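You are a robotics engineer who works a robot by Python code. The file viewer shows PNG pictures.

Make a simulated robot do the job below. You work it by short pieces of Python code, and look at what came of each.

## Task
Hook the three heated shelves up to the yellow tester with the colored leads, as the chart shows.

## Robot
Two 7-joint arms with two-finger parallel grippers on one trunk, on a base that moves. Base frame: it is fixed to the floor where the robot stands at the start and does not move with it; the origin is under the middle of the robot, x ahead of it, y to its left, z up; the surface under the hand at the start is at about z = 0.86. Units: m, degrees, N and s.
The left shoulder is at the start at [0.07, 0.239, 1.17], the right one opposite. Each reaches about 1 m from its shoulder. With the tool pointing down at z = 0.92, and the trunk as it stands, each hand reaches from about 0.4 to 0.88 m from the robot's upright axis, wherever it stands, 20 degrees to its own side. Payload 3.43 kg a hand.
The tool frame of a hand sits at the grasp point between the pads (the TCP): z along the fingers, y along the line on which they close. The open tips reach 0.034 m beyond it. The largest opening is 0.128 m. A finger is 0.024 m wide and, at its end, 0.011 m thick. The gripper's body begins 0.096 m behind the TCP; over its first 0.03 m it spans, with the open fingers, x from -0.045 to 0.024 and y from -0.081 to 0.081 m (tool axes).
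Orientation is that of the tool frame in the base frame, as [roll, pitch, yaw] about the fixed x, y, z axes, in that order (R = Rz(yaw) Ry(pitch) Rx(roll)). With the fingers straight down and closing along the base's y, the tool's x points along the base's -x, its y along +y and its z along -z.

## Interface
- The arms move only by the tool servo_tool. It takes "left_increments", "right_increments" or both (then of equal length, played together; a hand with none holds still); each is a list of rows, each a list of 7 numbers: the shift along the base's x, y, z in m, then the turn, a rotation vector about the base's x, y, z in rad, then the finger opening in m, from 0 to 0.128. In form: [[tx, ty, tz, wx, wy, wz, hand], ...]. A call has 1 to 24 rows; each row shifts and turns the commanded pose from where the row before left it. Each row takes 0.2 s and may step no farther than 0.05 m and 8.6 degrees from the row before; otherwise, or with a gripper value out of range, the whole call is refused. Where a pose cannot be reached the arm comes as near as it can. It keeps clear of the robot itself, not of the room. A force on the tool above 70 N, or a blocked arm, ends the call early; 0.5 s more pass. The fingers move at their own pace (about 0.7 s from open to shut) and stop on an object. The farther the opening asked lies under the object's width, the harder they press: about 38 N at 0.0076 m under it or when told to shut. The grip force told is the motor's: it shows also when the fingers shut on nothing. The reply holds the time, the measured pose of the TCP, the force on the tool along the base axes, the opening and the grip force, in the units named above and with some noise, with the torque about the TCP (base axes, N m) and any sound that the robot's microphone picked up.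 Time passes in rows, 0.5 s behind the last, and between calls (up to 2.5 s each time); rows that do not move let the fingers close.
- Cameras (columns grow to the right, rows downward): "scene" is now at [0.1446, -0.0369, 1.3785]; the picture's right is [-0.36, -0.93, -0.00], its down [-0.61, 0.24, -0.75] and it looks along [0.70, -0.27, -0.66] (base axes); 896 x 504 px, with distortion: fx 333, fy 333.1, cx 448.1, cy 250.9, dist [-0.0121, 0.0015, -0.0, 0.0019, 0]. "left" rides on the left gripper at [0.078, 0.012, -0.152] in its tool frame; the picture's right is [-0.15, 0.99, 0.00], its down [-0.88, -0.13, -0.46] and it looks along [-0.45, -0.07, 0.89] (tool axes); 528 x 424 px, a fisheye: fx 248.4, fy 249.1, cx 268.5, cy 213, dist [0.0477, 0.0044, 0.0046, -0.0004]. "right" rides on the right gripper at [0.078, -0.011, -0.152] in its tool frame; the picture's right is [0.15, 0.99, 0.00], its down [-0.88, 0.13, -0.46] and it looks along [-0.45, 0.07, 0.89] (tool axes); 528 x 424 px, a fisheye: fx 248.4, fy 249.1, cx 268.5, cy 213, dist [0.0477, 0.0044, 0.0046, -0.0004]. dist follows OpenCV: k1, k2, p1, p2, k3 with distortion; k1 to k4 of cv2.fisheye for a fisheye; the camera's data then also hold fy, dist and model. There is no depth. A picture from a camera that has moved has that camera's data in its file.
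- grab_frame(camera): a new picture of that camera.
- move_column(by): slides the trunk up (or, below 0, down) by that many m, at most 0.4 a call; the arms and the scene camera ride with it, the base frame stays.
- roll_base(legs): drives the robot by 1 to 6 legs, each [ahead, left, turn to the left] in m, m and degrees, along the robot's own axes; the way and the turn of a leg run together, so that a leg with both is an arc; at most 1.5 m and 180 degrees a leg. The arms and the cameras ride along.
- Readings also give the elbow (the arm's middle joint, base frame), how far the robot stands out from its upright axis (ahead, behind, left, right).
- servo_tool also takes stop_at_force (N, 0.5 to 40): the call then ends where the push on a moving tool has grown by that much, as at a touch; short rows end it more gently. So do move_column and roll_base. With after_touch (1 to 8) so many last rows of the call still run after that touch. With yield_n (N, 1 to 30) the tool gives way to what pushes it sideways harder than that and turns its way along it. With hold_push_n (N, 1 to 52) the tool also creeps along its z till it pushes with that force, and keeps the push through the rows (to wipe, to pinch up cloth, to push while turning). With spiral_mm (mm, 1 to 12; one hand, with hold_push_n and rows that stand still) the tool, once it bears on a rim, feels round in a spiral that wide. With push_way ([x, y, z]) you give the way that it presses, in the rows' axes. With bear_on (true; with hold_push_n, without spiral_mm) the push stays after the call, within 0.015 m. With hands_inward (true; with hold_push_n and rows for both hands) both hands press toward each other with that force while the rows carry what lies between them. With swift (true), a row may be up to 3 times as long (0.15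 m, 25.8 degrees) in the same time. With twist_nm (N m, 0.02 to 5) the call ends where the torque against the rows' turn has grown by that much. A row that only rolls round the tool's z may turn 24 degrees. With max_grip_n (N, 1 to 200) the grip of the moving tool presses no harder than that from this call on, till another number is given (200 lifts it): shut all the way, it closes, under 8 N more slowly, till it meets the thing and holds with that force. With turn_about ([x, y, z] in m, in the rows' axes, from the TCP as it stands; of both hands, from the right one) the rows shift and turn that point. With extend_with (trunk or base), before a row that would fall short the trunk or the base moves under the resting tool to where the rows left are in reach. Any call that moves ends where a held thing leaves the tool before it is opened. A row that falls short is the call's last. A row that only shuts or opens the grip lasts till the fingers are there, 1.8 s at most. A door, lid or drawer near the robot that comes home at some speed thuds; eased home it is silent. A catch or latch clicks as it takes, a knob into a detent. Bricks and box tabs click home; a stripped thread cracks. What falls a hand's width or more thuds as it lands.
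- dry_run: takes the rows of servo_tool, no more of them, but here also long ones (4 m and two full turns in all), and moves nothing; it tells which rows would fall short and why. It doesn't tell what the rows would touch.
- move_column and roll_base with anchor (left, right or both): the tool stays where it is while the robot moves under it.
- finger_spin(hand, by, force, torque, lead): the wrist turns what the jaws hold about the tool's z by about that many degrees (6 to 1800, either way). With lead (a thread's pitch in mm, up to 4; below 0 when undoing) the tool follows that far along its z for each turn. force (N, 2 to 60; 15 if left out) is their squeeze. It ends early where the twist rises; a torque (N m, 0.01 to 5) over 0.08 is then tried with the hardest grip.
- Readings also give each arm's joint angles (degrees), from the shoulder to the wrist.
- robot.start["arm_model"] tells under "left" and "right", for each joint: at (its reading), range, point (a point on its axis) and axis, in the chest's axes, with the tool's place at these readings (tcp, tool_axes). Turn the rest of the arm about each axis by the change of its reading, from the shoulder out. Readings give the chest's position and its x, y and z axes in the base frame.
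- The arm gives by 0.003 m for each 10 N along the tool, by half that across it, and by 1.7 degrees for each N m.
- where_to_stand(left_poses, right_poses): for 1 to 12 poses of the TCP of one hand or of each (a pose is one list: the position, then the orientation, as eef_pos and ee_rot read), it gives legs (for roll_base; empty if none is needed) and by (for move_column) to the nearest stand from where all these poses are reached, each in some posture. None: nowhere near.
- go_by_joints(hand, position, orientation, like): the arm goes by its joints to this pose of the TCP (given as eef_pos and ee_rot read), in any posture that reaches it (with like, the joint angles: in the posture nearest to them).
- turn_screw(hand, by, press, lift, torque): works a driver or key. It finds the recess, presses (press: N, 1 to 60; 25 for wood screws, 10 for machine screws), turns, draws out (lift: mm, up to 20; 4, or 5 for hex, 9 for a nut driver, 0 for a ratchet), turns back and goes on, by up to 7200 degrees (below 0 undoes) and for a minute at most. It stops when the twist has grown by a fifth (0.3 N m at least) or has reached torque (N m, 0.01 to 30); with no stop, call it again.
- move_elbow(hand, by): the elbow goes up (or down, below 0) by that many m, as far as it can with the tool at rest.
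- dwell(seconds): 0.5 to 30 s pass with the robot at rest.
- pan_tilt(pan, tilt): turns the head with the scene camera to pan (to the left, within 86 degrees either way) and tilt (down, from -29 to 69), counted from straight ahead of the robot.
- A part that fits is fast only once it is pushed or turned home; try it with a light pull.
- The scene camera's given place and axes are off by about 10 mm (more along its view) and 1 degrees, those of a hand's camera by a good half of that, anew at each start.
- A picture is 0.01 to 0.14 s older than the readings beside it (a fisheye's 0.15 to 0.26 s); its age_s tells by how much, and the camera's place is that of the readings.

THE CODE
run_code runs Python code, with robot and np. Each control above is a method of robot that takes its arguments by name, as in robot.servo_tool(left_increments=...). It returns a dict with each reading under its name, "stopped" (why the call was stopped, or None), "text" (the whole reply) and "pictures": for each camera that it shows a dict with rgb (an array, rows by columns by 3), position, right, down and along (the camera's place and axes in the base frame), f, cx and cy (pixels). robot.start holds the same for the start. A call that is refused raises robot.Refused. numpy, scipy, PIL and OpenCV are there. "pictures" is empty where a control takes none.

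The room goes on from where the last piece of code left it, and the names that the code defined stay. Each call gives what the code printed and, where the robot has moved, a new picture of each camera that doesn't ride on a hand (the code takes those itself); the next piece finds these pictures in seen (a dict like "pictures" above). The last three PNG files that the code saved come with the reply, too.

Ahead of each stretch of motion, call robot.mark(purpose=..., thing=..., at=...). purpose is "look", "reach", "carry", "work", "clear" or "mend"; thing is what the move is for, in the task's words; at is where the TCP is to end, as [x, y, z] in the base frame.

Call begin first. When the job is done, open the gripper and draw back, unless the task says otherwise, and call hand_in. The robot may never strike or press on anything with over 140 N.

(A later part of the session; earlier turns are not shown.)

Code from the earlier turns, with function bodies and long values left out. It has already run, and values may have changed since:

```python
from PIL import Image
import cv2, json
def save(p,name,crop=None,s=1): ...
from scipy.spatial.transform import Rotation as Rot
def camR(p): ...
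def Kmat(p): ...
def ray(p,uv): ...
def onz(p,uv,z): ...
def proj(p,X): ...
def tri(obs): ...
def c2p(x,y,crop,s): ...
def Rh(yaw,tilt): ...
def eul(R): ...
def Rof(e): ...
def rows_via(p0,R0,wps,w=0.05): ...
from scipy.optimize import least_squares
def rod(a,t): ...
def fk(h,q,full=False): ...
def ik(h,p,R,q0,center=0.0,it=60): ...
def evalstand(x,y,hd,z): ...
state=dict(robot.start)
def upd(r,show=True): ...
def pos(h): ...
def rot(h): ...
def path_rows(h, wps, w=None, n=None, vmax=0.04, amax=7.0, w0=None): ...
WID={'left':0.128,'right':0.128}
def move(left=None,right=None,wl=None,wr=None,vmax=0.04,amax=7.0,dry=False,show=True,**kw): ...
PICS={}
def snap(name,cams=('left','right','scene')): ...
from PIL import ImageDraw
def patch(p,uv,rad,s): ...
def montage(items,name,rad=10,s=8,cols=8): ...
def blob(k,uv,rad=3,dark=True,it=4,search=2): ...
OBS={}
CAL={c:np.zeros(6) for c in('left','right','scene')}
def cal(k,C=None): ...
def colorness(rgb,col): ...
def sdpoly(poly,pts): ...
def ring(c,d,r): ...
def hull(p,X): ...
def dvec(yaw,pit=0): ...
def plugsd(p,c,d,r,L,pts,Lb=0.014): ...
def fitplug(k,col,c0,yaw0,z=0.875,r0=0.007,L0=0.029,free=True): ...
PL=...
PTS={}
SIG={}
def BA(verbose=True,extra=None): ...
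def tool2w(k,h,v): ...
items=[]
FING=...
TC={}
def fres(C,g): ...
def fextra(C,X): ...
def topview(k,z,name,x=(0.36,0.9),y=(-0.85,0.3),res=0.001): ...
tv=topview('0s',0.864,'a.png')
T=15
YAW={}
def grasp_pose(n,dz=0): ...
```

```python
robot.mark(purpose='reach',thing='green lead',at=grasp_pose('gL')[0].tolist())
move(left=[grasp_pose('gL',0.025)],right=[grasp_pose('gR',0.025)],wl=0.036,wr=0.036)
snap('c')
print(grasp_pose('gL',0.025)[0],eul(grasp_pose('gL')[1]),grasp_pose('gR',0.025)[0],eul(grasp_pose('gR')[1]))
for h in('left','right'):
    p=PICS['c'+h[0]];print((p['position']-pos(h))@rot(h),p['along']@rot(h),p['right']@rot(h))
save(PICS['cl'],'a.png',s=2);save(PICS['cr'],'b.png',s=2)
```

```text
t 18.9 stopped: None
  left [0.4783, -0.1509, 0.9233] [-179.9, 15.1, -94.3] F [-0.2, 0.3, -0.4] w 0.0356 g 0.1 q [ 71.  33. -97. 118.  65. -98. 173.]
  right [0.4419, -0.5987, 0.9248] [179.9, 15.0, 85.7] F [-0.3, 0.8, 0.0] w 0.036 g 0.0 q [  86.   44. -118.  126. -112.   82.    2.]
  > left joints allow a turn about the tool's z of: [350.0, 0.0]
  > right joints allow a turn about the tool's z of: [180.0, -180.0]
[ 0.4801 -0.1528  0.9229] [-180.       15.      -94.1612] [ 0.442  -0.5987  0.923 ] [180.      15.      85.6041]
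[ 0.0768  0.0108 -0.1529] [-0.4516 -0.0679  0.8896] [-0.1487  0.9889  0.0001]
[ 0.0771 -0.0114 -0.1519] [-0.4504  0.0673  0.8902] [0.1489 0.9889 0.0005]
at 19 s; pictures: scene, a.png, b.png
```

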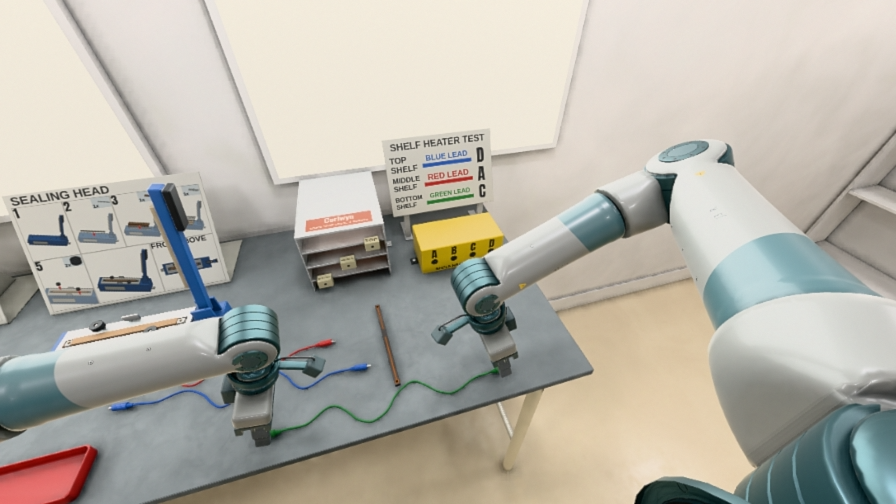

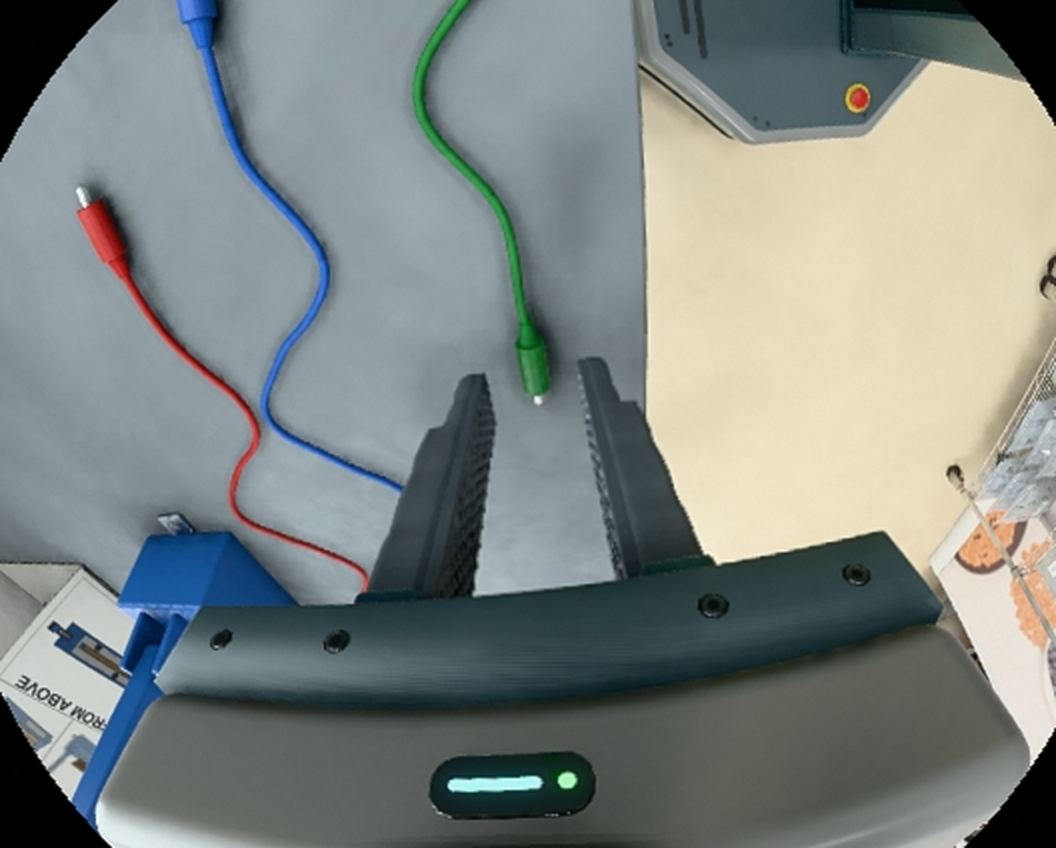

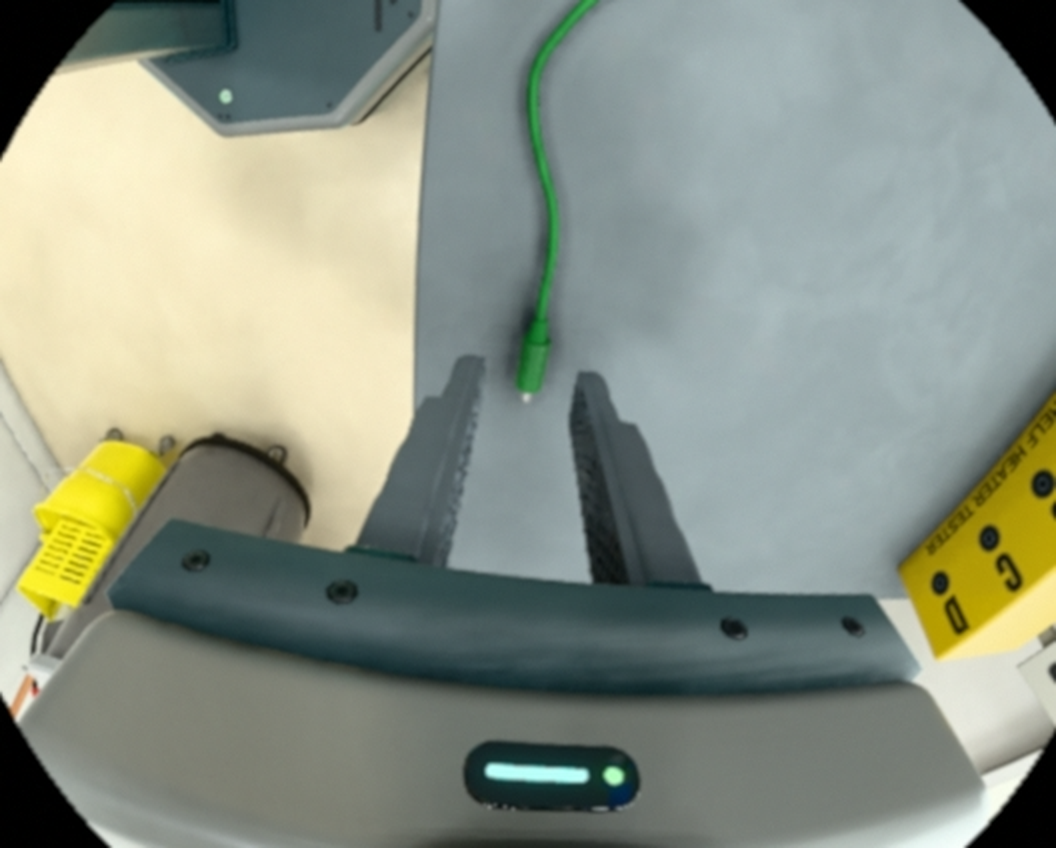

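```python
for i in range(3):
    r=robot.grab_frame(camera='left');print(r['pictures']['left']['position'],r['pictures']['left']['along'],r['taken'])
print(PICS['cl']['position'])
SOCK=['bot','mid','top','A','B','C','D']
def addsock(k,ns):
    items=[]
    for n in ns:
        p=cal(k);u=proj(p,PTS[n])[0];sc=p['f']/np.linalg.norm(PTS[n]-p['position'])/1000
        rad=max(2.5,(6 if n in('bot','mid','top') else 12)*sc)
        v=blob(k,u,rad,search=0 if len(n)==1 else 1,it=6);OBS[(n,k)]=v;items.append((k,v,n,[v,u]));print(n,k,np.round(v-u,2))
    return items
def addplug(k,ns):
    items=[]
    for n in ns:
        u,c,yaw,r,L=fitplug(k,n[0],PTS[n],YAW[n],z=PTS[n][2]);OBS[(n,k)]=u;print(n,k,np.round((c-PTS[n])*1e3,1),round(yaw,1),round(r*1e3,1),round(L*1e3,1))
        items.append((k,u,n,proj(cal(k),[c,c+dvec(yaw)*L/2,c-dvec(yaw)*L/2,c+dvec(yaw)*(L/2+0.01)])))
    return items
it=addsock('cs',SOCK)+addsock('cr',['B','C','D'])+addplug('cl',['gL','rR'])+addplug('cr',['gR'])+addplug('cs',['bR','rR','bL'])
montage(it,'a.png',rad=12,s=6)
montage(it[10:13],'b.png',rad=30,s=7)
D=BA(extra=fextra)
```

```text
[ 0.4587 -0.2637  1.0509] [ 0.1193  0.6606 -0.7411] 
[ 0.4587 -0.2637  1.0509] [ 0.1193  0.6606 -0.7411] 
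[ 0.4587 -0.2637  1.0509] [ 0.1193  0.6606 -0.7411] 
[ 0.4587 -0.2637  1.0509]
bot cs [ 0.34 -0.28]
mid cs [ 0.29 -0.19]
top cs [ 0.3  -0.15]
A cs [ 0.18 -0.38]
B cs [ 0.01 -0.11]
C cs [ 0.04 -0.29]
D cs [-0.28 -2.96]
B cr [12.06 -0.21]
C cr [0.53 0.04]
D cr [0.58 0.18]
gL cl [-0.3  1.9  0. ] 85.9 5.7 26.3
rR cl [-0.1  1.2  0. ] -94.9 6.2 25.8
gR cr [0.9 1.2 0. ] -94.4 5.6 29.1
bR cs [ 0.9 -1.2  0. ] -100.9 6.2 26.3
rR cs [ 0.7 -1.4  0. ] -95.4 6.4 25.1
bL cs [ 0.5 -1.2  0. ] 79.2 5.8 29.1
left [ 0.1 -3.6 -0.7] [-0.54  0.17  0.21] sd [0.6 0.7 0.9] [0.18 0.16 0.09]
right [1.  1.3 0.1] [0.53 0.69 0.13] sd [0.5 0.6 0.8] [0.13 0.12 0.09]
scene [ 5.7 10.8  3.7] [-0.39  0.33  0.11] sd [1.4 2.  1. ] [0.15 0.1  0.08]
A [ 0.778  -0.5795  0.9008] [1.8 1.1 1.8]
B [ 0.7687 -0.6313  0.9051] [2.3 1.8 2.1]
C [ 0.768  -0.6911  0.9004] [2.  1.5 1.7]
D [ 0.7653 -0.7483  0.8994] [2.7 2.4 2.1]
bL [0.6423 0.1335 0.8677] [0.9 0.8 1.1]
bR [ 0.5553 -0.3268  0.8676] [0.6 0.5 1.1]
bot [ 0.8031 -0.2878  0.8994] [1.  0.7 1.2]
gL [ 0.4808 -0.1414  0.8678] [0.5 0.6 1. ]
gR [ 0.4415 -0.6089  0.8676] [0.5 0.7 1.1]
mid [ 0.7977 -0.3554  0.9468] [1.  0.7 1.2]
rL [0.6862 0.2042 0.8678] [1.  0.9 1.1]
rR [ 0.6453 -0.2631  0.8675] [0.7 0.5 1. ]
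top [ 0.7913 -0.4227  0.995 ] [1.  0.8 1.1]
rms 0.7439800390609836 big {('B', 'br'): [0.8, -0.7], ('B', 'cr'): [-8.8, 0.3], ('D', 'cs'): [0.5, 2.2]}
at 19 s; pictures: a.png, b.png
```

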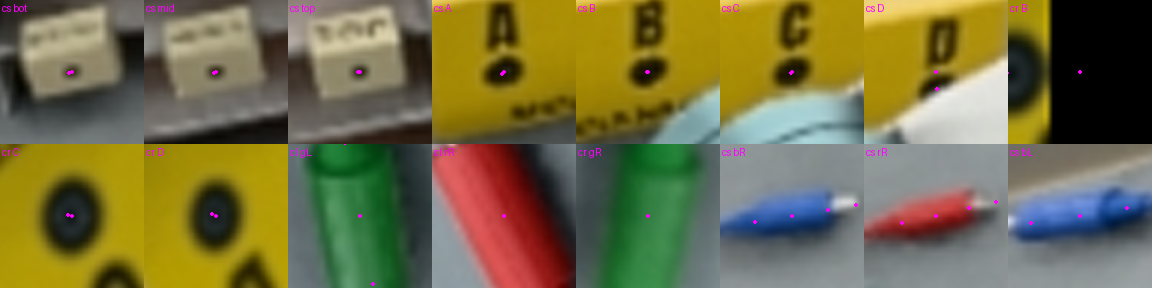

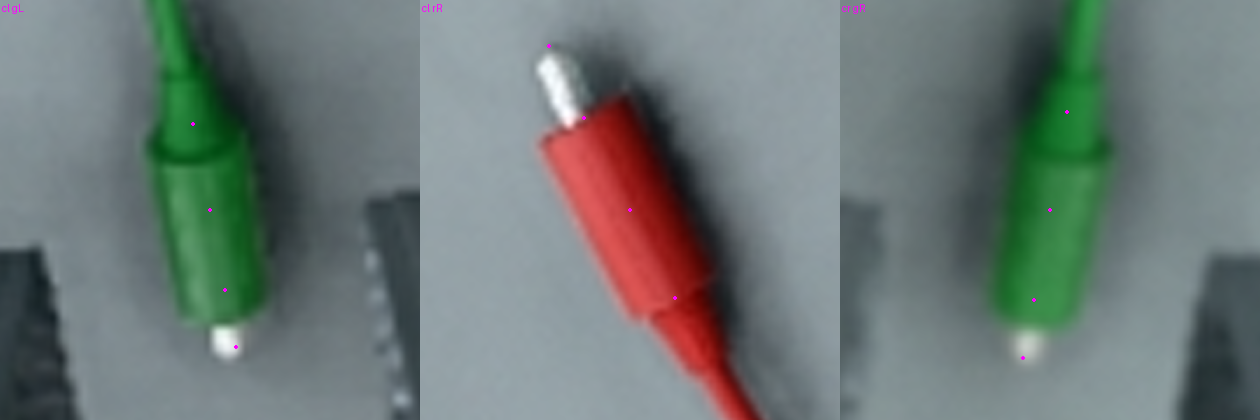

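```python
del OBS[('B','cr')],OBS[('D','cs')]
def plugsd(p,c,d,r,L,pts,Lb=0.011):
    s1=sdpoly(hull(p,np.vstack([ring(c+d*L/2,d,r),ring(c-d*L/2,d,r)])),pts)
    s2=sdpoly(hull(p,np.vstack([ring(c-d*L/2,d,0.0046),ring(c-d*(L/2+0.011),d,0.0028)])),pts)
    s3=sdpoly(hull(p,np.vstack([ring(c-d*L/2,d,0.0019),ring(c-d*(L/2+0.022),d,0.0019)])),pts)
    return np.minimum(np.minimum(s1,s2),s3)
for k,n in(('cl','gL'),('cl','rR'),('cr','gR'),('bl','gL'),('bl','rR'),('br','gR')):
    print(k,n,fitplug(k,n[0],PTS[n],YAW[n],z=0.8675,r0=0.006,L0=0.025)[1:])
for (n,k) in list(OBS):
    if n in PL: OBS[(n,k)]=fitplug(k,n[0],PTS[n],YAW[n],z=0.8675,r0=0.006,L0=0.025,free=False)[0]
D=BA(extra=fextra)
print({k:np.round(v[:3]*1e3,1) for k,v in D.items()})
```

```text
cl gL (array([ 0.4807, -0.1398,  0.8675]), np.float64(86.2914916427243), np.float64(0.005809503027237895), np.float64(0.025136222427005934))
cl rR (array([ 0.6452, -0.2623,  0.8675]), np.float64(-94.5534981500745), np.float64(0.006158873589005061), np.float64(0.026262773317524246))
cr gR (array([ 0.442 , -0.6088,  0.8675]), np.float64(-94.08802724318831), np.float64(0.005621326874363656), np.float64(0.027950973365247083))
bl gL (array([ 0.4819, -0.1425,  0.8675]), np.float64(85.85199822239724), np.float64(0.006028091053700137), np.float64(0.02660274627606826))
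bl rR (array([ 0.6464, -0.2649,  0.8675]), np.float64(-94.13236780636305), np.float64(0.006083205487934014), np.float64(0.026917551723658912))
br gR (array([ 0.4406, -0.6102,  0.8675]), np.float64(-94.02902756313517), np.float64(0.006174578854776376), np.float64(0.028135575954677878))
left [-0.  -3.9 -1. ] [-0.65  0.19  0.23] sd [0.6 0.7 0.9] [0.18 0.16 0.09]
right [ 1.   1.3 -0.3] [0.53 0.7  0.14] sd [0.5 0.6 0.8] [0.13 0.12 0.09]
scene [ 6. 10.  3.] [-0.42  0.31  0.1 ] sd [1.4 2.  1. ] [0.15 0.1  0.08]
A [ 0.7788 -0.5801  0.9002] [1.8 1.1 1.8]
B [ 0.7732 -0.6355  0.9005] [2.2 1.4 2.1]
C [ 0.7683 -0.6912  0.9006] [2.  1.5 1.7]
D [ 0.7632 -0.7467  0.9006] [2.7 2.4 2.1]
bL [0.6429 0.1354 0.8674] [0.9 0.8 1.1]
bR [ 0.5553 -0.3273  0.8675] [0.6 0.5 1.1]
bot [ 0.8034 -0.2877  0.8994] [1.  0.7 1.2]
gL [ 0.4809 -0.1408  0.8676] [0.5 0.6 1. ]
gR [ 0.4414 -0.61    0.8674] [0.5 0.7 1.1]
mid [ 0.7979 -0.3553  0.9468] [1.  0.7 1.2]
rL [0.6867 0.2057 0.8675] [1.  0.9 1.1]
rR [ 0.6454 -0.2635  0.8676] [0.7 0.5 1. ]
top [ 0.7915 -0.4227  0.9951] [1.  0.8 1.1]
rms 0.11558521562229969 big {}
{'0l': array([ 0.1,  0. , -0.1]), '0r': array([-0.3,  0. , -0.2]), '0s': array([-0. , -0. ,  0.1]), '1s': array([ 0.1, -0.1,  0. ]), 'ar': array([0.1, 0. , 0.3]), 'bl': array([0.4, 0.2, 0.4]), 'br': array([ 0.3, -0.3, -0.3]), 'bs': array([0., 0., 0.]), 'cl': array([-0.3, -0.4, -0.2]), 'cr': array([-0.3,  0.1,  0. ]), 'cs': array([-0.1,  0.1, -0.1])}
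at 19 s; pictures: none, as the robot has not moved
```

```python
def tcp_cam(h,p=None):
    if p is None: p=robot.grab_frame(camera=h)['pictures'][h]
    R=camR(p)@camR(TC[h]).T
    return np.array(p['position'])-R@TC[h]['position'],R
def refresh(show=False):
    for h in('left','right'):
        P,R=tcp_cam(h)
        if show: print(h,'cam tcp',P,np.round(eul(R),2),'diff mm',np.round((P-pos(h))*1e3,1))
        state[h+'_eef_pos']=P;state[h+'_ee_rot']=eul(R)
refresh(True)
robot.mark(purpose='reach',thing='green lead',at=grasp_pose('gL')[0].tolist())
move(left=[grasp_pose('gL')],right=[grasp_pose('gR')],vmax=0.008,stop_at_force=3)
print(grasp_pose('gL')[0],grasp_pose('gR')[0])
refresh(True)
snap('d',('left','right'))
it=[]
for k,n in(('dl','gL'),('dr','gR')):
    h='left' if k[1]=='l' else 'right'
    u=proj(cal(k),PTS[n])[0];it.append((k,u,n,proj(cal(k),[PTS[n],PTS[n]+dvec(YAW[n])*0.0225])))
    print(n,'in tool',(PTS[n]-pos(h))@rot(h))
montage(it,'a.png',rad=45,s=7)
```

```text
left cam tcp [ 0.4796 -0.1506  0.9232] [-179.94   15.12  -94.42] diff mm [ 1.3  0.3 -0.1]
right cam tcp [ 0.4417 -0.5992  0.9245] [179.94  14.97  85.79] diff mm [-0.2 -0.5 -0.3]
t 21.2 stopped: None
  left [0.4805, -0.1538, 0.8977] [179.8, 14.6, -93.9] F [-0.3, 0.3, 1.8] w 0.0356 g 0.0 q [ 68.  33. -97. 116.  63. -96. 172.]
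  right [0.4426, -0.5989, 0.8971] [179.9, 15.0, 85.7] F [-0.2, -0.3, 0.6] w 0.036 g 0.1 q [  83.   43. -119.  124. -114.   81.    2.]
  > left joints allow a turn about the tool's z of: [360.0, 0.0]
  > right joints allow a turn about the tool's z of: [180.0, -180.0]
[ 0.4801 -0.1518  0.8983] [ 0.4423 -0.599   0.8981]
left cam tcp [ 0.481  -0.1551  0.8966] [179.88  14.55 -93.94] diff mm [ 0.5 -1.3 -1.1]
right cam tcp [ 0.4431 -0.5986  0.8953] [179.94  14.96  85.68] diff mm [ 0.5  0.3 -1.8]
gL in tool [-0.0065  0.001   0.0317]
gR in tool [-0.0039 -0.0008  0.0299]
at 21 s; pictures: scene, a.png
```

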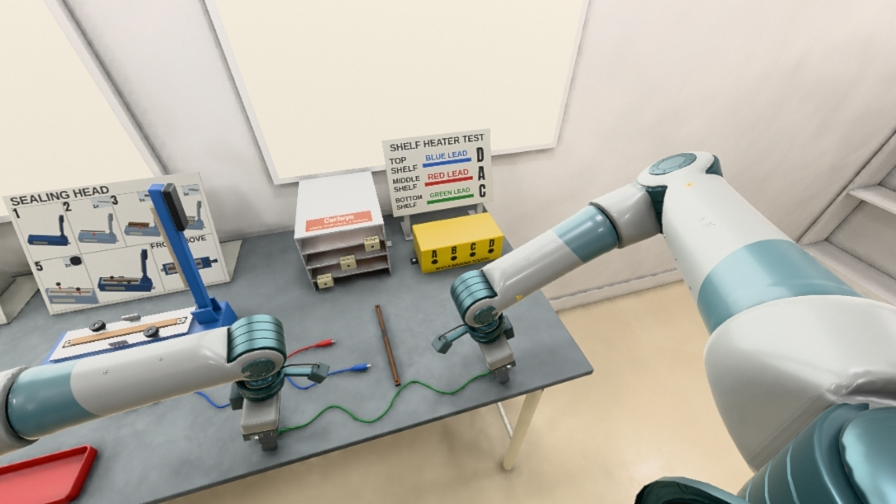

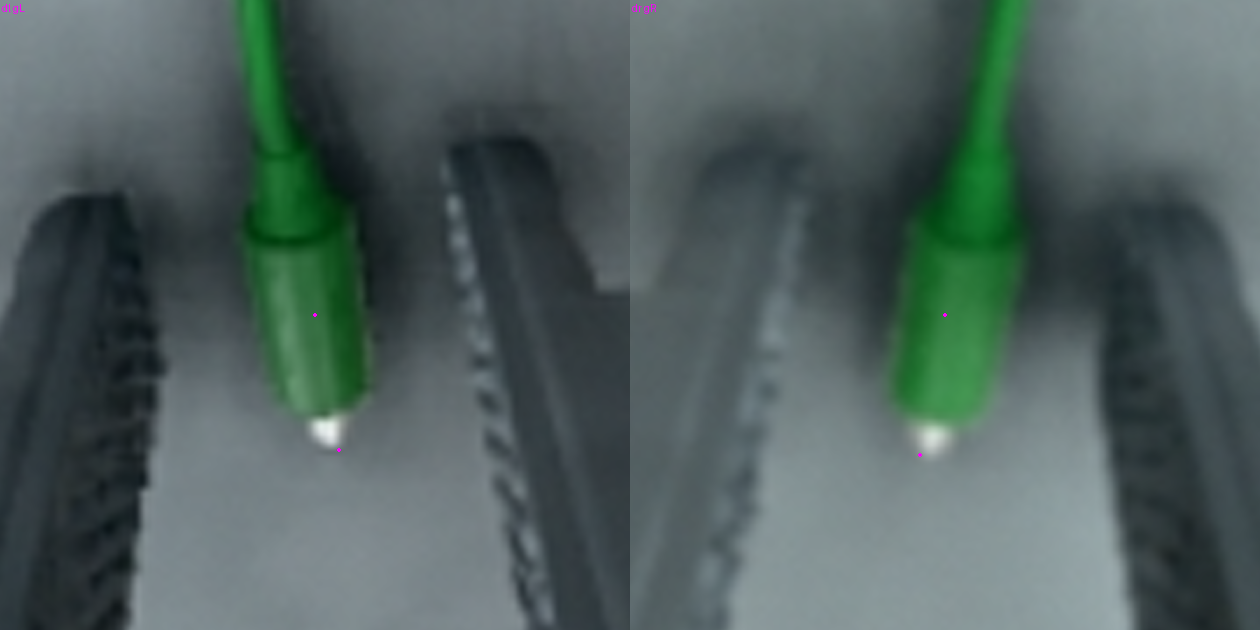

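```python
def grip(wl=None,wr=None,n=1,**kw):
    a={}
    for h,w in(('left',wl),('right',wr)):
        if w is not None: a[h+'_increments']=[[0,0,0,0,0,0,w]]*n;WID[h]=w
    return upd(robot.servo_tool(**a,**kw))
for k,n in(('dl','gL'),('dr','gR')): OBS[(n,k)]=fitplug(k,n[0],PTS[n],YAW[n],z=0.8675,r0=0.006,L0=0.025,free=False)[0]
robot.mark(purpose='reach',thing='green lead',at=pos('left').tolist())
grip(0.0,0.0)
snap('e',('left','right'))
montage([('el',np.array([268,200]),''),('er',np.array([266,200]),'')],'a.png',rad=45,s=7)
refresh(True)
```

```text
t 21.8 stopped: None
  left [0.4806, -0.1537, 0.8979] [179.8, 14.7, -93.9] F [-0.2, -1.0, -0.3] w 0.0114 g 38.2 q [ 68.  33. -97. 116.  63. -96. 172.]
  right [0.4427, -0.599, 0.8971] [-180.0, 14.8, 85.3] F [0.2, 0.6, 0.4] w 0.0114 g 37.7 q [  83.   43. -119.  123. -114.   81.    2.]
  > left joints allow a turn about the tool's z of: [360.0, 0.0]
  > right joints allow a turn about the tool's z of: [180.0, -180.0]
left cam tcp [ 0.4812 -0.1551  0.8969] [179.82  14.57 -93.95] diff mm [ 0.6 -1.4 -1. ]
right cam tcp [ 0.4428 -0.5978  0.8965] [179.92  14.93  85.18] diff mm [ 0.1  1.2 -0.6]
at 22 s; pictures: scene, a.png
```

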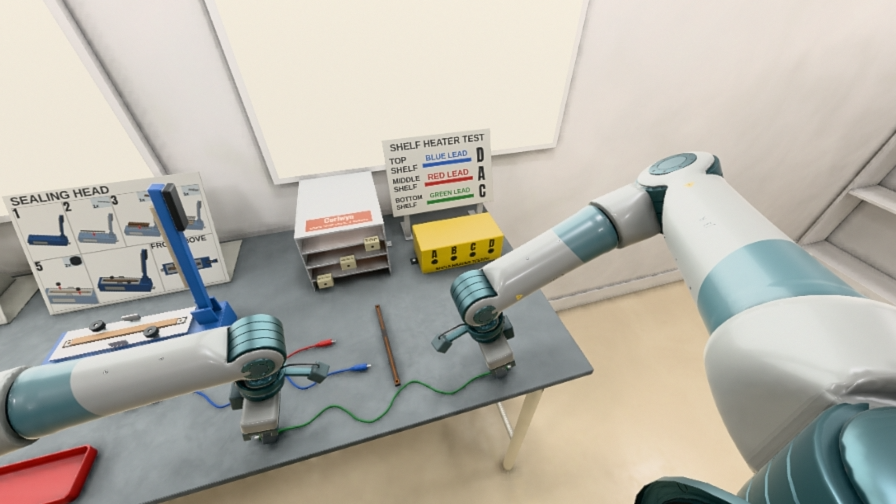

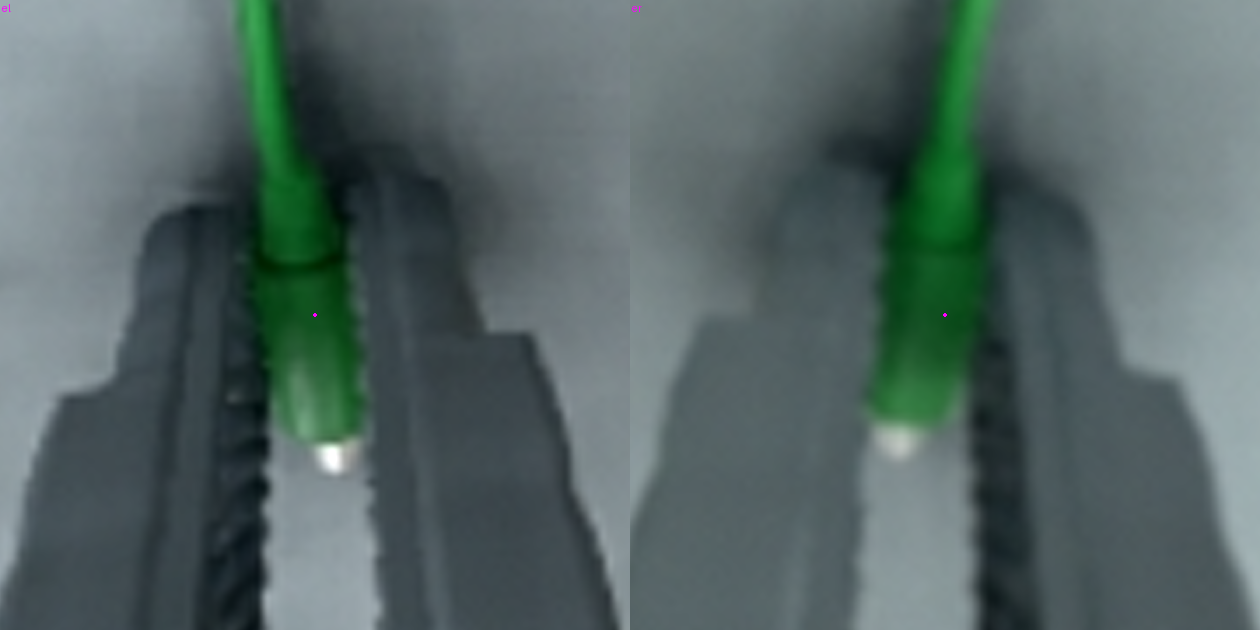

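```python
HOLD={};PIN=0.0225;INS=-5.1
def register(h,k,n):
    P,R=tcp_cam(h,PICS[k])
    u,c,yaw,r,L=fitplug(k,n[0],PTS[n],YAW[n],z=0.8675,r0=0.0058,L0=0.025,free=False)
    ct=(c-P)@R;d=dvec(yaw)@R
    print(h,'centre in tool',np.round(ct*1e3,1),'axis',d,'yaw',yaw)
    x=-R[:,0].copy();x[2]=0;x/=np.linalg.norm(x)   # level direction along the pads
    d=x@R;ct[1]=0
    HOLD[h]=dict(c=ct,d=d,tip=ct+d*PIN,R=R,yaw=np.degrees(np.arctan2(x[1],x[0])))
    return (k,np.round(u),n,proj(cal(TC[h]),[ct,ct+d*PIN,ct+d*0.0125,ct-d*0.0125]))
it=[register('left','el','gL'),register('right','er','gR')];montage(it,'a.png',rad=30,s=10);print(HOLD)
def ins_pose(h,n,back,up=0,side=0):
    H=HOLD[h];R=Rot.from_euler('z',INS-H['yaw'],degrees=True).as_matrix()@H['R']
    return (PTS[n]-dvec(INS)*back+dvec(INS+90)*side+[0,0,up]-R@H['tip'],R)
def turned(h,frac):
    H=HOLD[h];return Rot.from_euler('z',(INS-H['yaw'])*frac,degrees=True).as_matrix()@H['R']
wl=[(pos('left')+[0,-0.005,0.10],turned('left',0.15)),(np.array([0.53,-0.21,1.07]),turned('left',0.55)),ins_pose('left','bot',0.10,0.11)]
wr=[(pos('right')+[0,0.0,0.10],turned('right',0.15)),(np.array([0.49,-0.635,1.07]),turned('right',0.55)),ins_pose('right','C',0.10,0.11)]
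print(wl[-1][0],wr[-1][0])
move(left=wl,right=wr,dry=True)
```

```text
left centre in tool [-0.6 -0.7 30.5] axis [-0.9675 -0.0285  0.2514] yaw 84.46306700988612
right centre in tool [-0.9  0.4 30.2] axis [-0.9651  0.0491  0.2573] yaw -91.98200296159445
{'left': {'c': array([-0.0006,  0.    ,  0.0305]), 'd': array([-0.9678, -0.0008,  0.2516]), 'tip': array([-0.0224, -0.    ,  0.0362]), 'R': array([[-0.0667, -0.9977,  0.0142],
       [-0.9655,  0.0681,  0.2512],
       [-0.2516,  0.003 , -0.9678]]), 'yaw': np.float64(86.05118553101897)}, 'right': {'c': array([-0.0009,  0.    ,  0.0302]), 'd': array([-0.9663, -0.0003,  0.2576]), 'tip': array([-0.0226, -0.    ,  0.036 ]), 'R': array([[ 0.0812,  0.9965, -0.0203],
       [ 0.9628, -0.0837, -0.2568],
       [-0.2576,  0.0013, -0.9663]]), 'yaw': np.float64(-94.8179991458231)}}
[ 0.6731 -0.2761  1.0388] [ 0.6377 -0.6796  1.0395]
18 every row is in reach
at 22 s; pictures: scene, a.png
```

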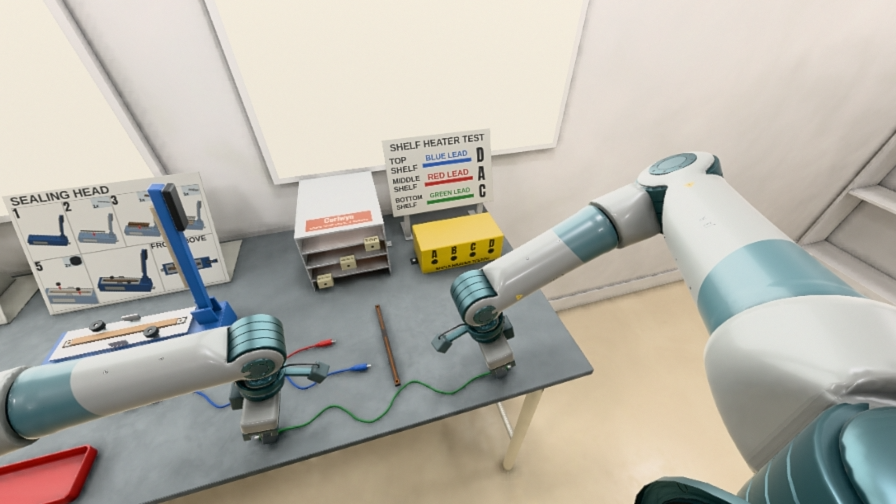

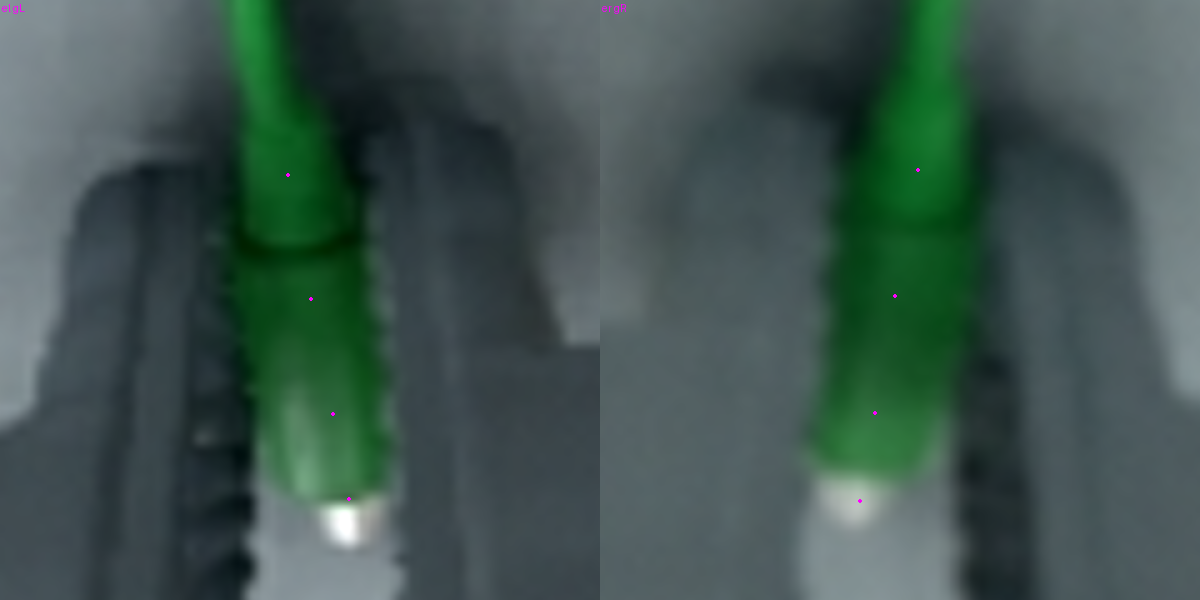

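```python
it=[register('left','dl','gL'),register('right','dr','gR')]
HOLD['right']['R']=rot('right');x=-rot('right')[:,0];HOLD['right']['yaw']=np.degrees(np.arctan2(x[1],x[0]))
wl=[(pos('left')+[0,-0.005,0.10],turned('left',0.15)),(np.array([0.53,-0.21,1.07]),turned('left',0.55)),ins_pose('left','bot',0.09,0.11)]
wr=[(pos('right')+[0,0.0,0.10],turned('right',0.15)),(np.array([0.49,-0.635,1.07]),turned('right',0.55)),ins_pose('right','C',0.09,0.11)]
robot.mark(purpose='carry',thing='green lead',at=wl[-1][0].tolist())
move(left=wl,right=wr,vmax=0.033,amax=6)
snap('f');refresh(True)
save(PICS['fl'],'a.png',s=2);save(PICS['fr'],'b.png',s=2)
```

```text
left centre in tool [-2.9  0.7 30.9] axis [-0.9679  0.0036  0.2513] yaw 86.2970984887098
right centre in tool [-1.7  0.1 29.3] axis [-0.9661  0.0054  0.2581] yaw -93.99245312972512
t 26.6 stopped: None
  left [0.68, -0.2764, 1.039] [-179.8, 14.8, 174.9] F [-0.7, 0.0, -0.4] w 0.0114 g 37.8 q [ 85.  22. -93.  93.  71. -79.  69.]
  right [0.6457, -0.6828, 1.0404] [179.9, 15.4, 175.0] F [0.8, 0.2, -0.6] w 0.0114 g 37.8 q [ 102.   54. -117.  105. -102.   62. -120.]
  > left joints allow a turn about the tool's z of: [240.0, -110.0]
  > right joints allow a turn about the tool's z of: [300.0, -50.0]
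left cam tcp [ 0.6812 -0.2774  1.0385] [180.    14.71 174.83] diff mm [ 1.2 -1.  -0.5]
right cam tcp [ 0.6458 -0.6823  1.0382] [179.71  15.43 175.01] diff mm [ 0.1  0.5 -2.2]
at 27 s; pictures: scene, a.png, b.png
```

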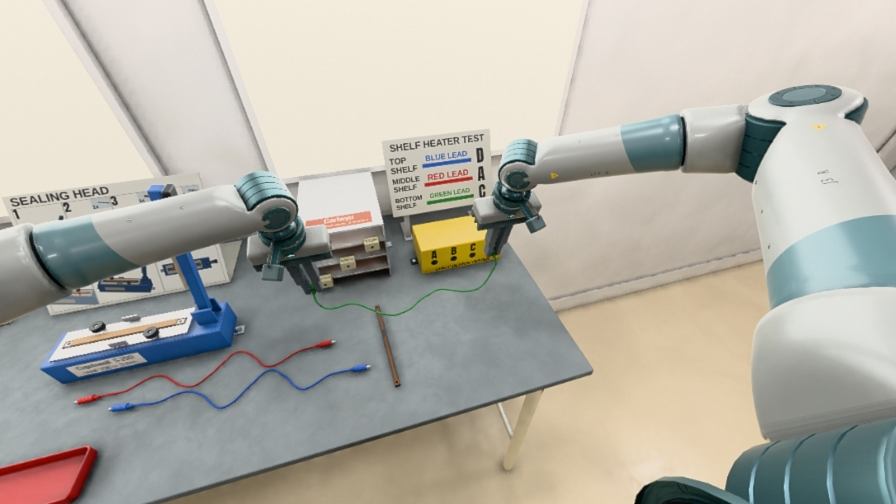

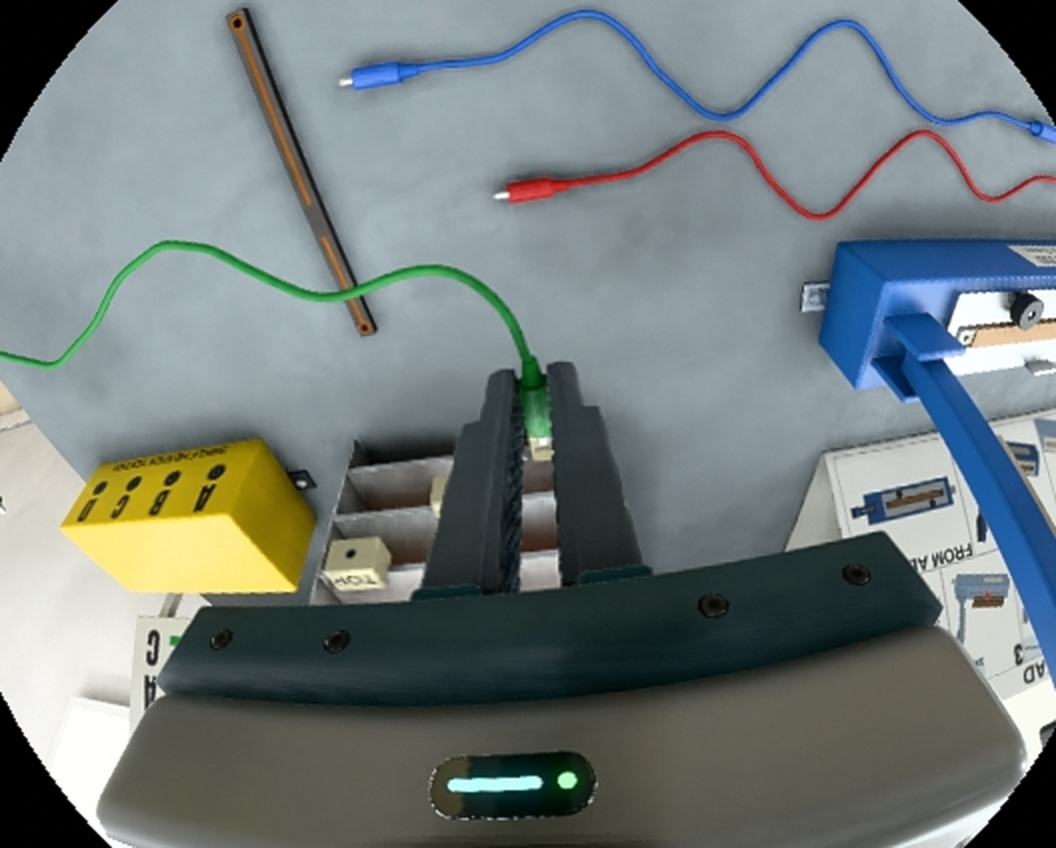

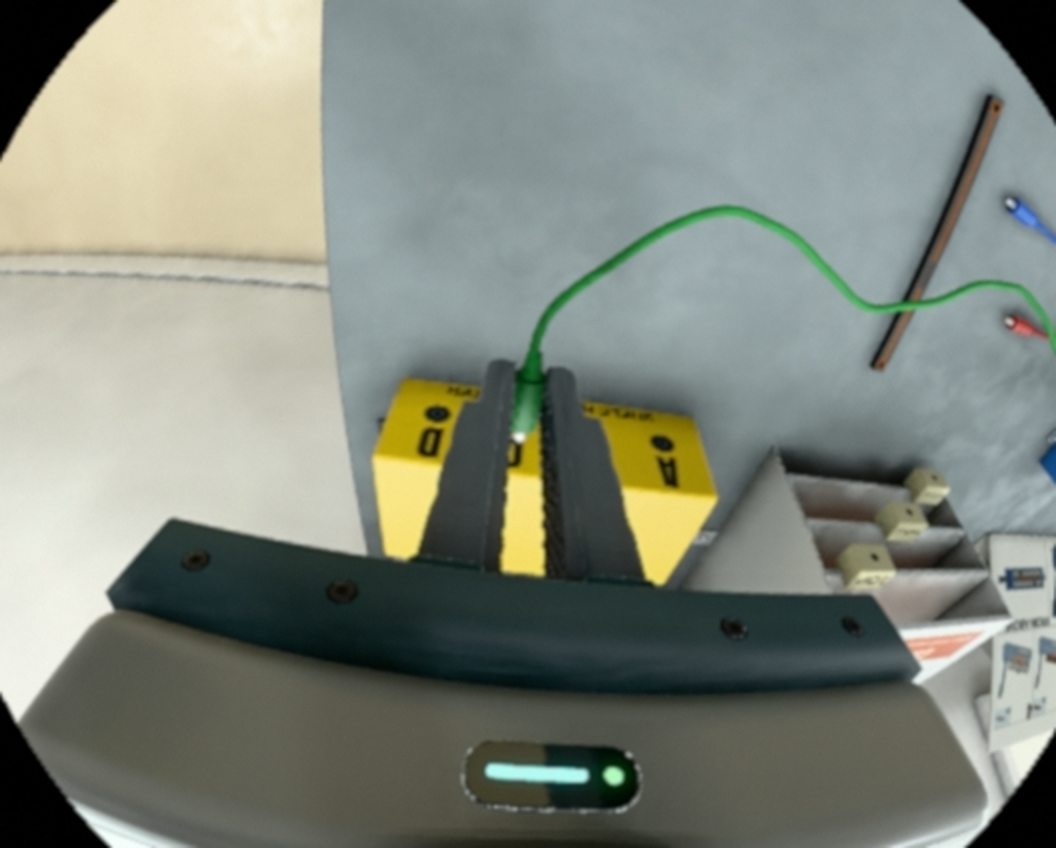

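```python
it=addsock('fl',['top','A','B','C','D'])+addsock('fr',['A','D','bot','mid','top'])+addsock('fs',['mid','top','A','B','C'])
def addplug(k,ns):
    items=[]
    for n in ns:
        u,c,yaw,r,L=fitplug(k,n[0],PTS[n],YAW[n],z=0.8675,r0=0.006,L0=0.026,free=False);OBS[(n,k)]=u;print(n,k,np.round((c-PTS[n])*1e3,1),round(yaw,1))
        items.append((k,u,n,proj(cal(k),[c,c+dvec(yaw)*L/2,c-dvec(yaw)*L/2,c+dvec(yaw)*PIN])))
    return items
it+=addplug('fl',['bR','rR'])+addplug('fs',['bR','rR','bL','rL'])
montage(it,'a.png',rad=12,s=6)
montage([('fl',np.array([268,205]),''),('fr',np.array([264,205]),'')],'b.png',rad=30,s=10)
```

```text
top fl [-0.07  0.47]
A fl [-0.08  0.71]
B fl [0.17 0.78]
C fl [0.21 0.73]
D fl [0.37 0.64]
A fr [-0.08 -0.7 ]
D fr [-0.08  0.27]
bot fr [-0.41 -0.37]
mid fr [-0.43 -0.64]
top fr [-0.84 -0.82]
mid fs [ 0.13 -0.08]
top fs [ 0.22 -0.15]
A fs [ 0.02 -0.08]
B fs [ 0.08 -0.26]
C fs [-0.04  0.02]
bR fl [ 2.5 -1.8 -0. ] -99.8
rR fl [ 2.  -1.7 -0.1] -94.0
bR fs [ 0.7  0.1 -0. ] -100.1
rR fs [ 0.8  0.3 -0.1] -94.8
bL fs [ 0.2 -0.8  0.1] 79.2
rL fs [ 0.6 -0.5 -0. ] 86.2
at 27 s; pictures: a.png, b.png
```

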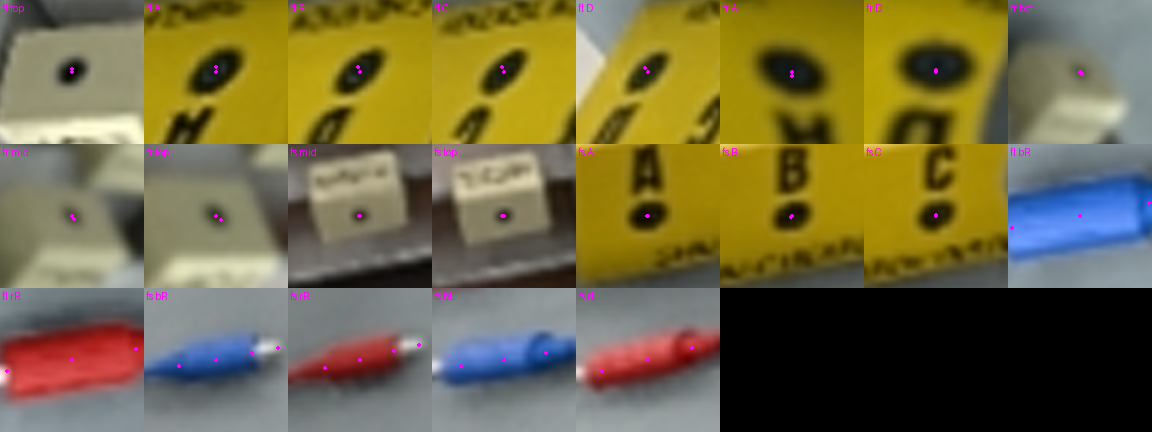

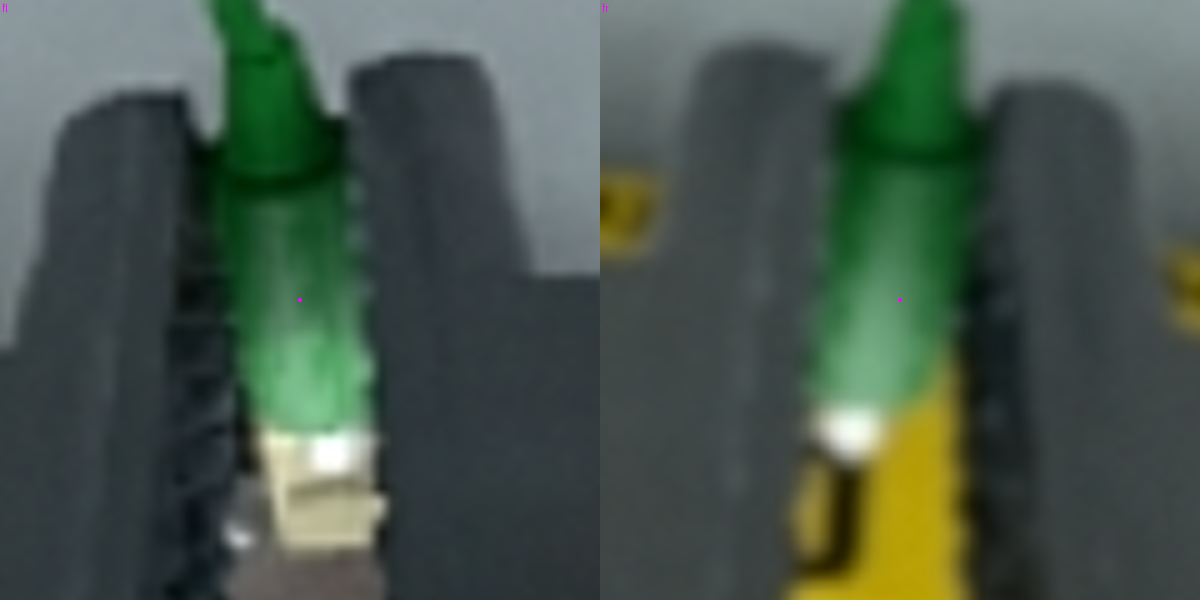

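```python
D=BA(extra=fextra)
print({k:np.round(v[:3]*1e3,1) for k,v in D.items()})
wl=[ins_pose('left','bot',0.04,0.025),ins_pose('left','bot',0.015)]
wr=[ins_pose('right','C',0.04,0.025),ins_pose('right','C',0.015)]
robot.mark(purpose='carry',thing='green lead',at=wl[-1][0].tolist())
move(left=wl,right=wr,vmax=0.02)
snap('g');refresh(True);print(wl[-1][0],wr[-1][0])
def pinview(k,h,n):
    H=HOLD[h];u=proj(cal(TC[h]),[H['tip'],H['tip']+H['d']*0.015]);s=proj(cal(k),PTS[n])
    return (k,np.round(u[0]),n+str(np.round(u[0])),np.vstack([u,s]))
save(PICS['gl'],'a.png',s=2);save(PICS['gr'],'b.png',s=2)
montage([pinview('gl','left','bot'),pinview('gr','right','C')],'c.png',rad=30,s=10)
```

```text
left [-0.2 -3.9 -1.3] [-0.64  0.24  0.24] sd [0.5 0.6 0.8] [0.16 0.12 0.08]
right [1.  1.5 0. ] [0.56 0.67 0.17] sd [0.5 0.5 0.7] [0.12 0.11 0.08]
scene [ 7.7 11.9  3.4] [-0.31  0.22  0.13] sd [1.2 1.9 0.9] [0.13 0.09 0.07]
A [ 0.7791 -0.5805  0.8998] [0.9 0.6 1.1]
B [ 0.7742 -0.6362  0.8997] [1.2 1.  1.4]
C [ 0.769  -0.6917  0.8998] [1.3 1.  1.3]
D [ 0.7643 -0.7474  0.8998] [1.2 0.9 1.3]
bL [0.6435 0.1355 0.866 ] [0.8 0.7 1. ]
bR [ 0.5561 -0.3281  0.8661] [0.5 0.4 0.9]
bot [ 0.8045 -0.2882  0.8985] [0.8 0.5 1. ]
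gL [ 0.4812 -0.1413  0.8663] [0.4 0.5 0.9]
gR [ 0.4418 -0.6106  0.866 ] [0.4 0.6 1. ]
mid [ 0.7988 -0.3559  0.9459] [0.7 0.6 1. ]
rL [0.6875 0.206  0.8662] [0.9 0.8 1. ]
rR [ 0.6463 -0.2641  0.8663] [0.5 0.4 0.9]
top [ 0.7926 -0.4236  0.9939] [0.7 0.6 0.9]
rms 0.1361978289170538 big {}
{'0l': array([-0. ,  0.2,  0.2]), '0r': array([-0.4,  0. , -0.1]), '0s': array([-0.1, -0. ,  0.1]), '1s': array([ 0. , -0.1, -0.1]), 'ar': array([ 0.3, -0.1,  0.5]), 'bl': array([0.2, 0. , 0.3]), 'br': array([ 0.5, -0.3, -0.3]), 'bs': array([0. , 0.1, 0.1]), 'cl': array([-0.5, -1. , -0.1]), 'cr': array([-0.1, -0.1,  0. ]), 'cs': array([-0.,  0.,  0.]), 'dl': array([0.2, 1.1, 0. ]), 'dr': array([-0.5,  0.7,  0. ]), 'fl': array([ 0.5, -0.6, -0.6]), 'fr': array([-0.1,  0.2, -0.1]), 'fs': array([ 0.1, -0. , -0.1])}
t 29.7 stopped: None
  left [0.7562, -0.2807, 0.9288] [-179.9, 14.7, 174.7] F [0.4, -0.6, -0.9] w 0.0114 g 38.3 q [ 77.  14. -96.  68.  69. -68.  55.]
  right [0.7225, -0.6874, 0.9275] [180.0, 14.5, 175.1] F [0.5, 0.0, 0.6] w 0.0114 g 38.2 q [  89.   43. -118.   81.  -99.   52. -130.]
  > left joints allow a turn about the tool's z of: [230.0, -160.0]
  > right joints allow a turn about the tool's z of: [310.0, -40.0]
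left cam tcp [ 0.7556 -0.2829  0.9283] [-179.85   14.77  174.88] diff mm [-0.6 -2.2 -0.5]
right cam tcp [ 0.7238 -0.6866  0.9266] [-179.97   14.42  175.01] diff mm [ 1.3  0.8 -0.9]
[ 0.7566 -0.284   0.9277] [ 0.7225 -0.6876  0.9277]
at 30 s; pictures: scene, a.png, b.png, c.png
```

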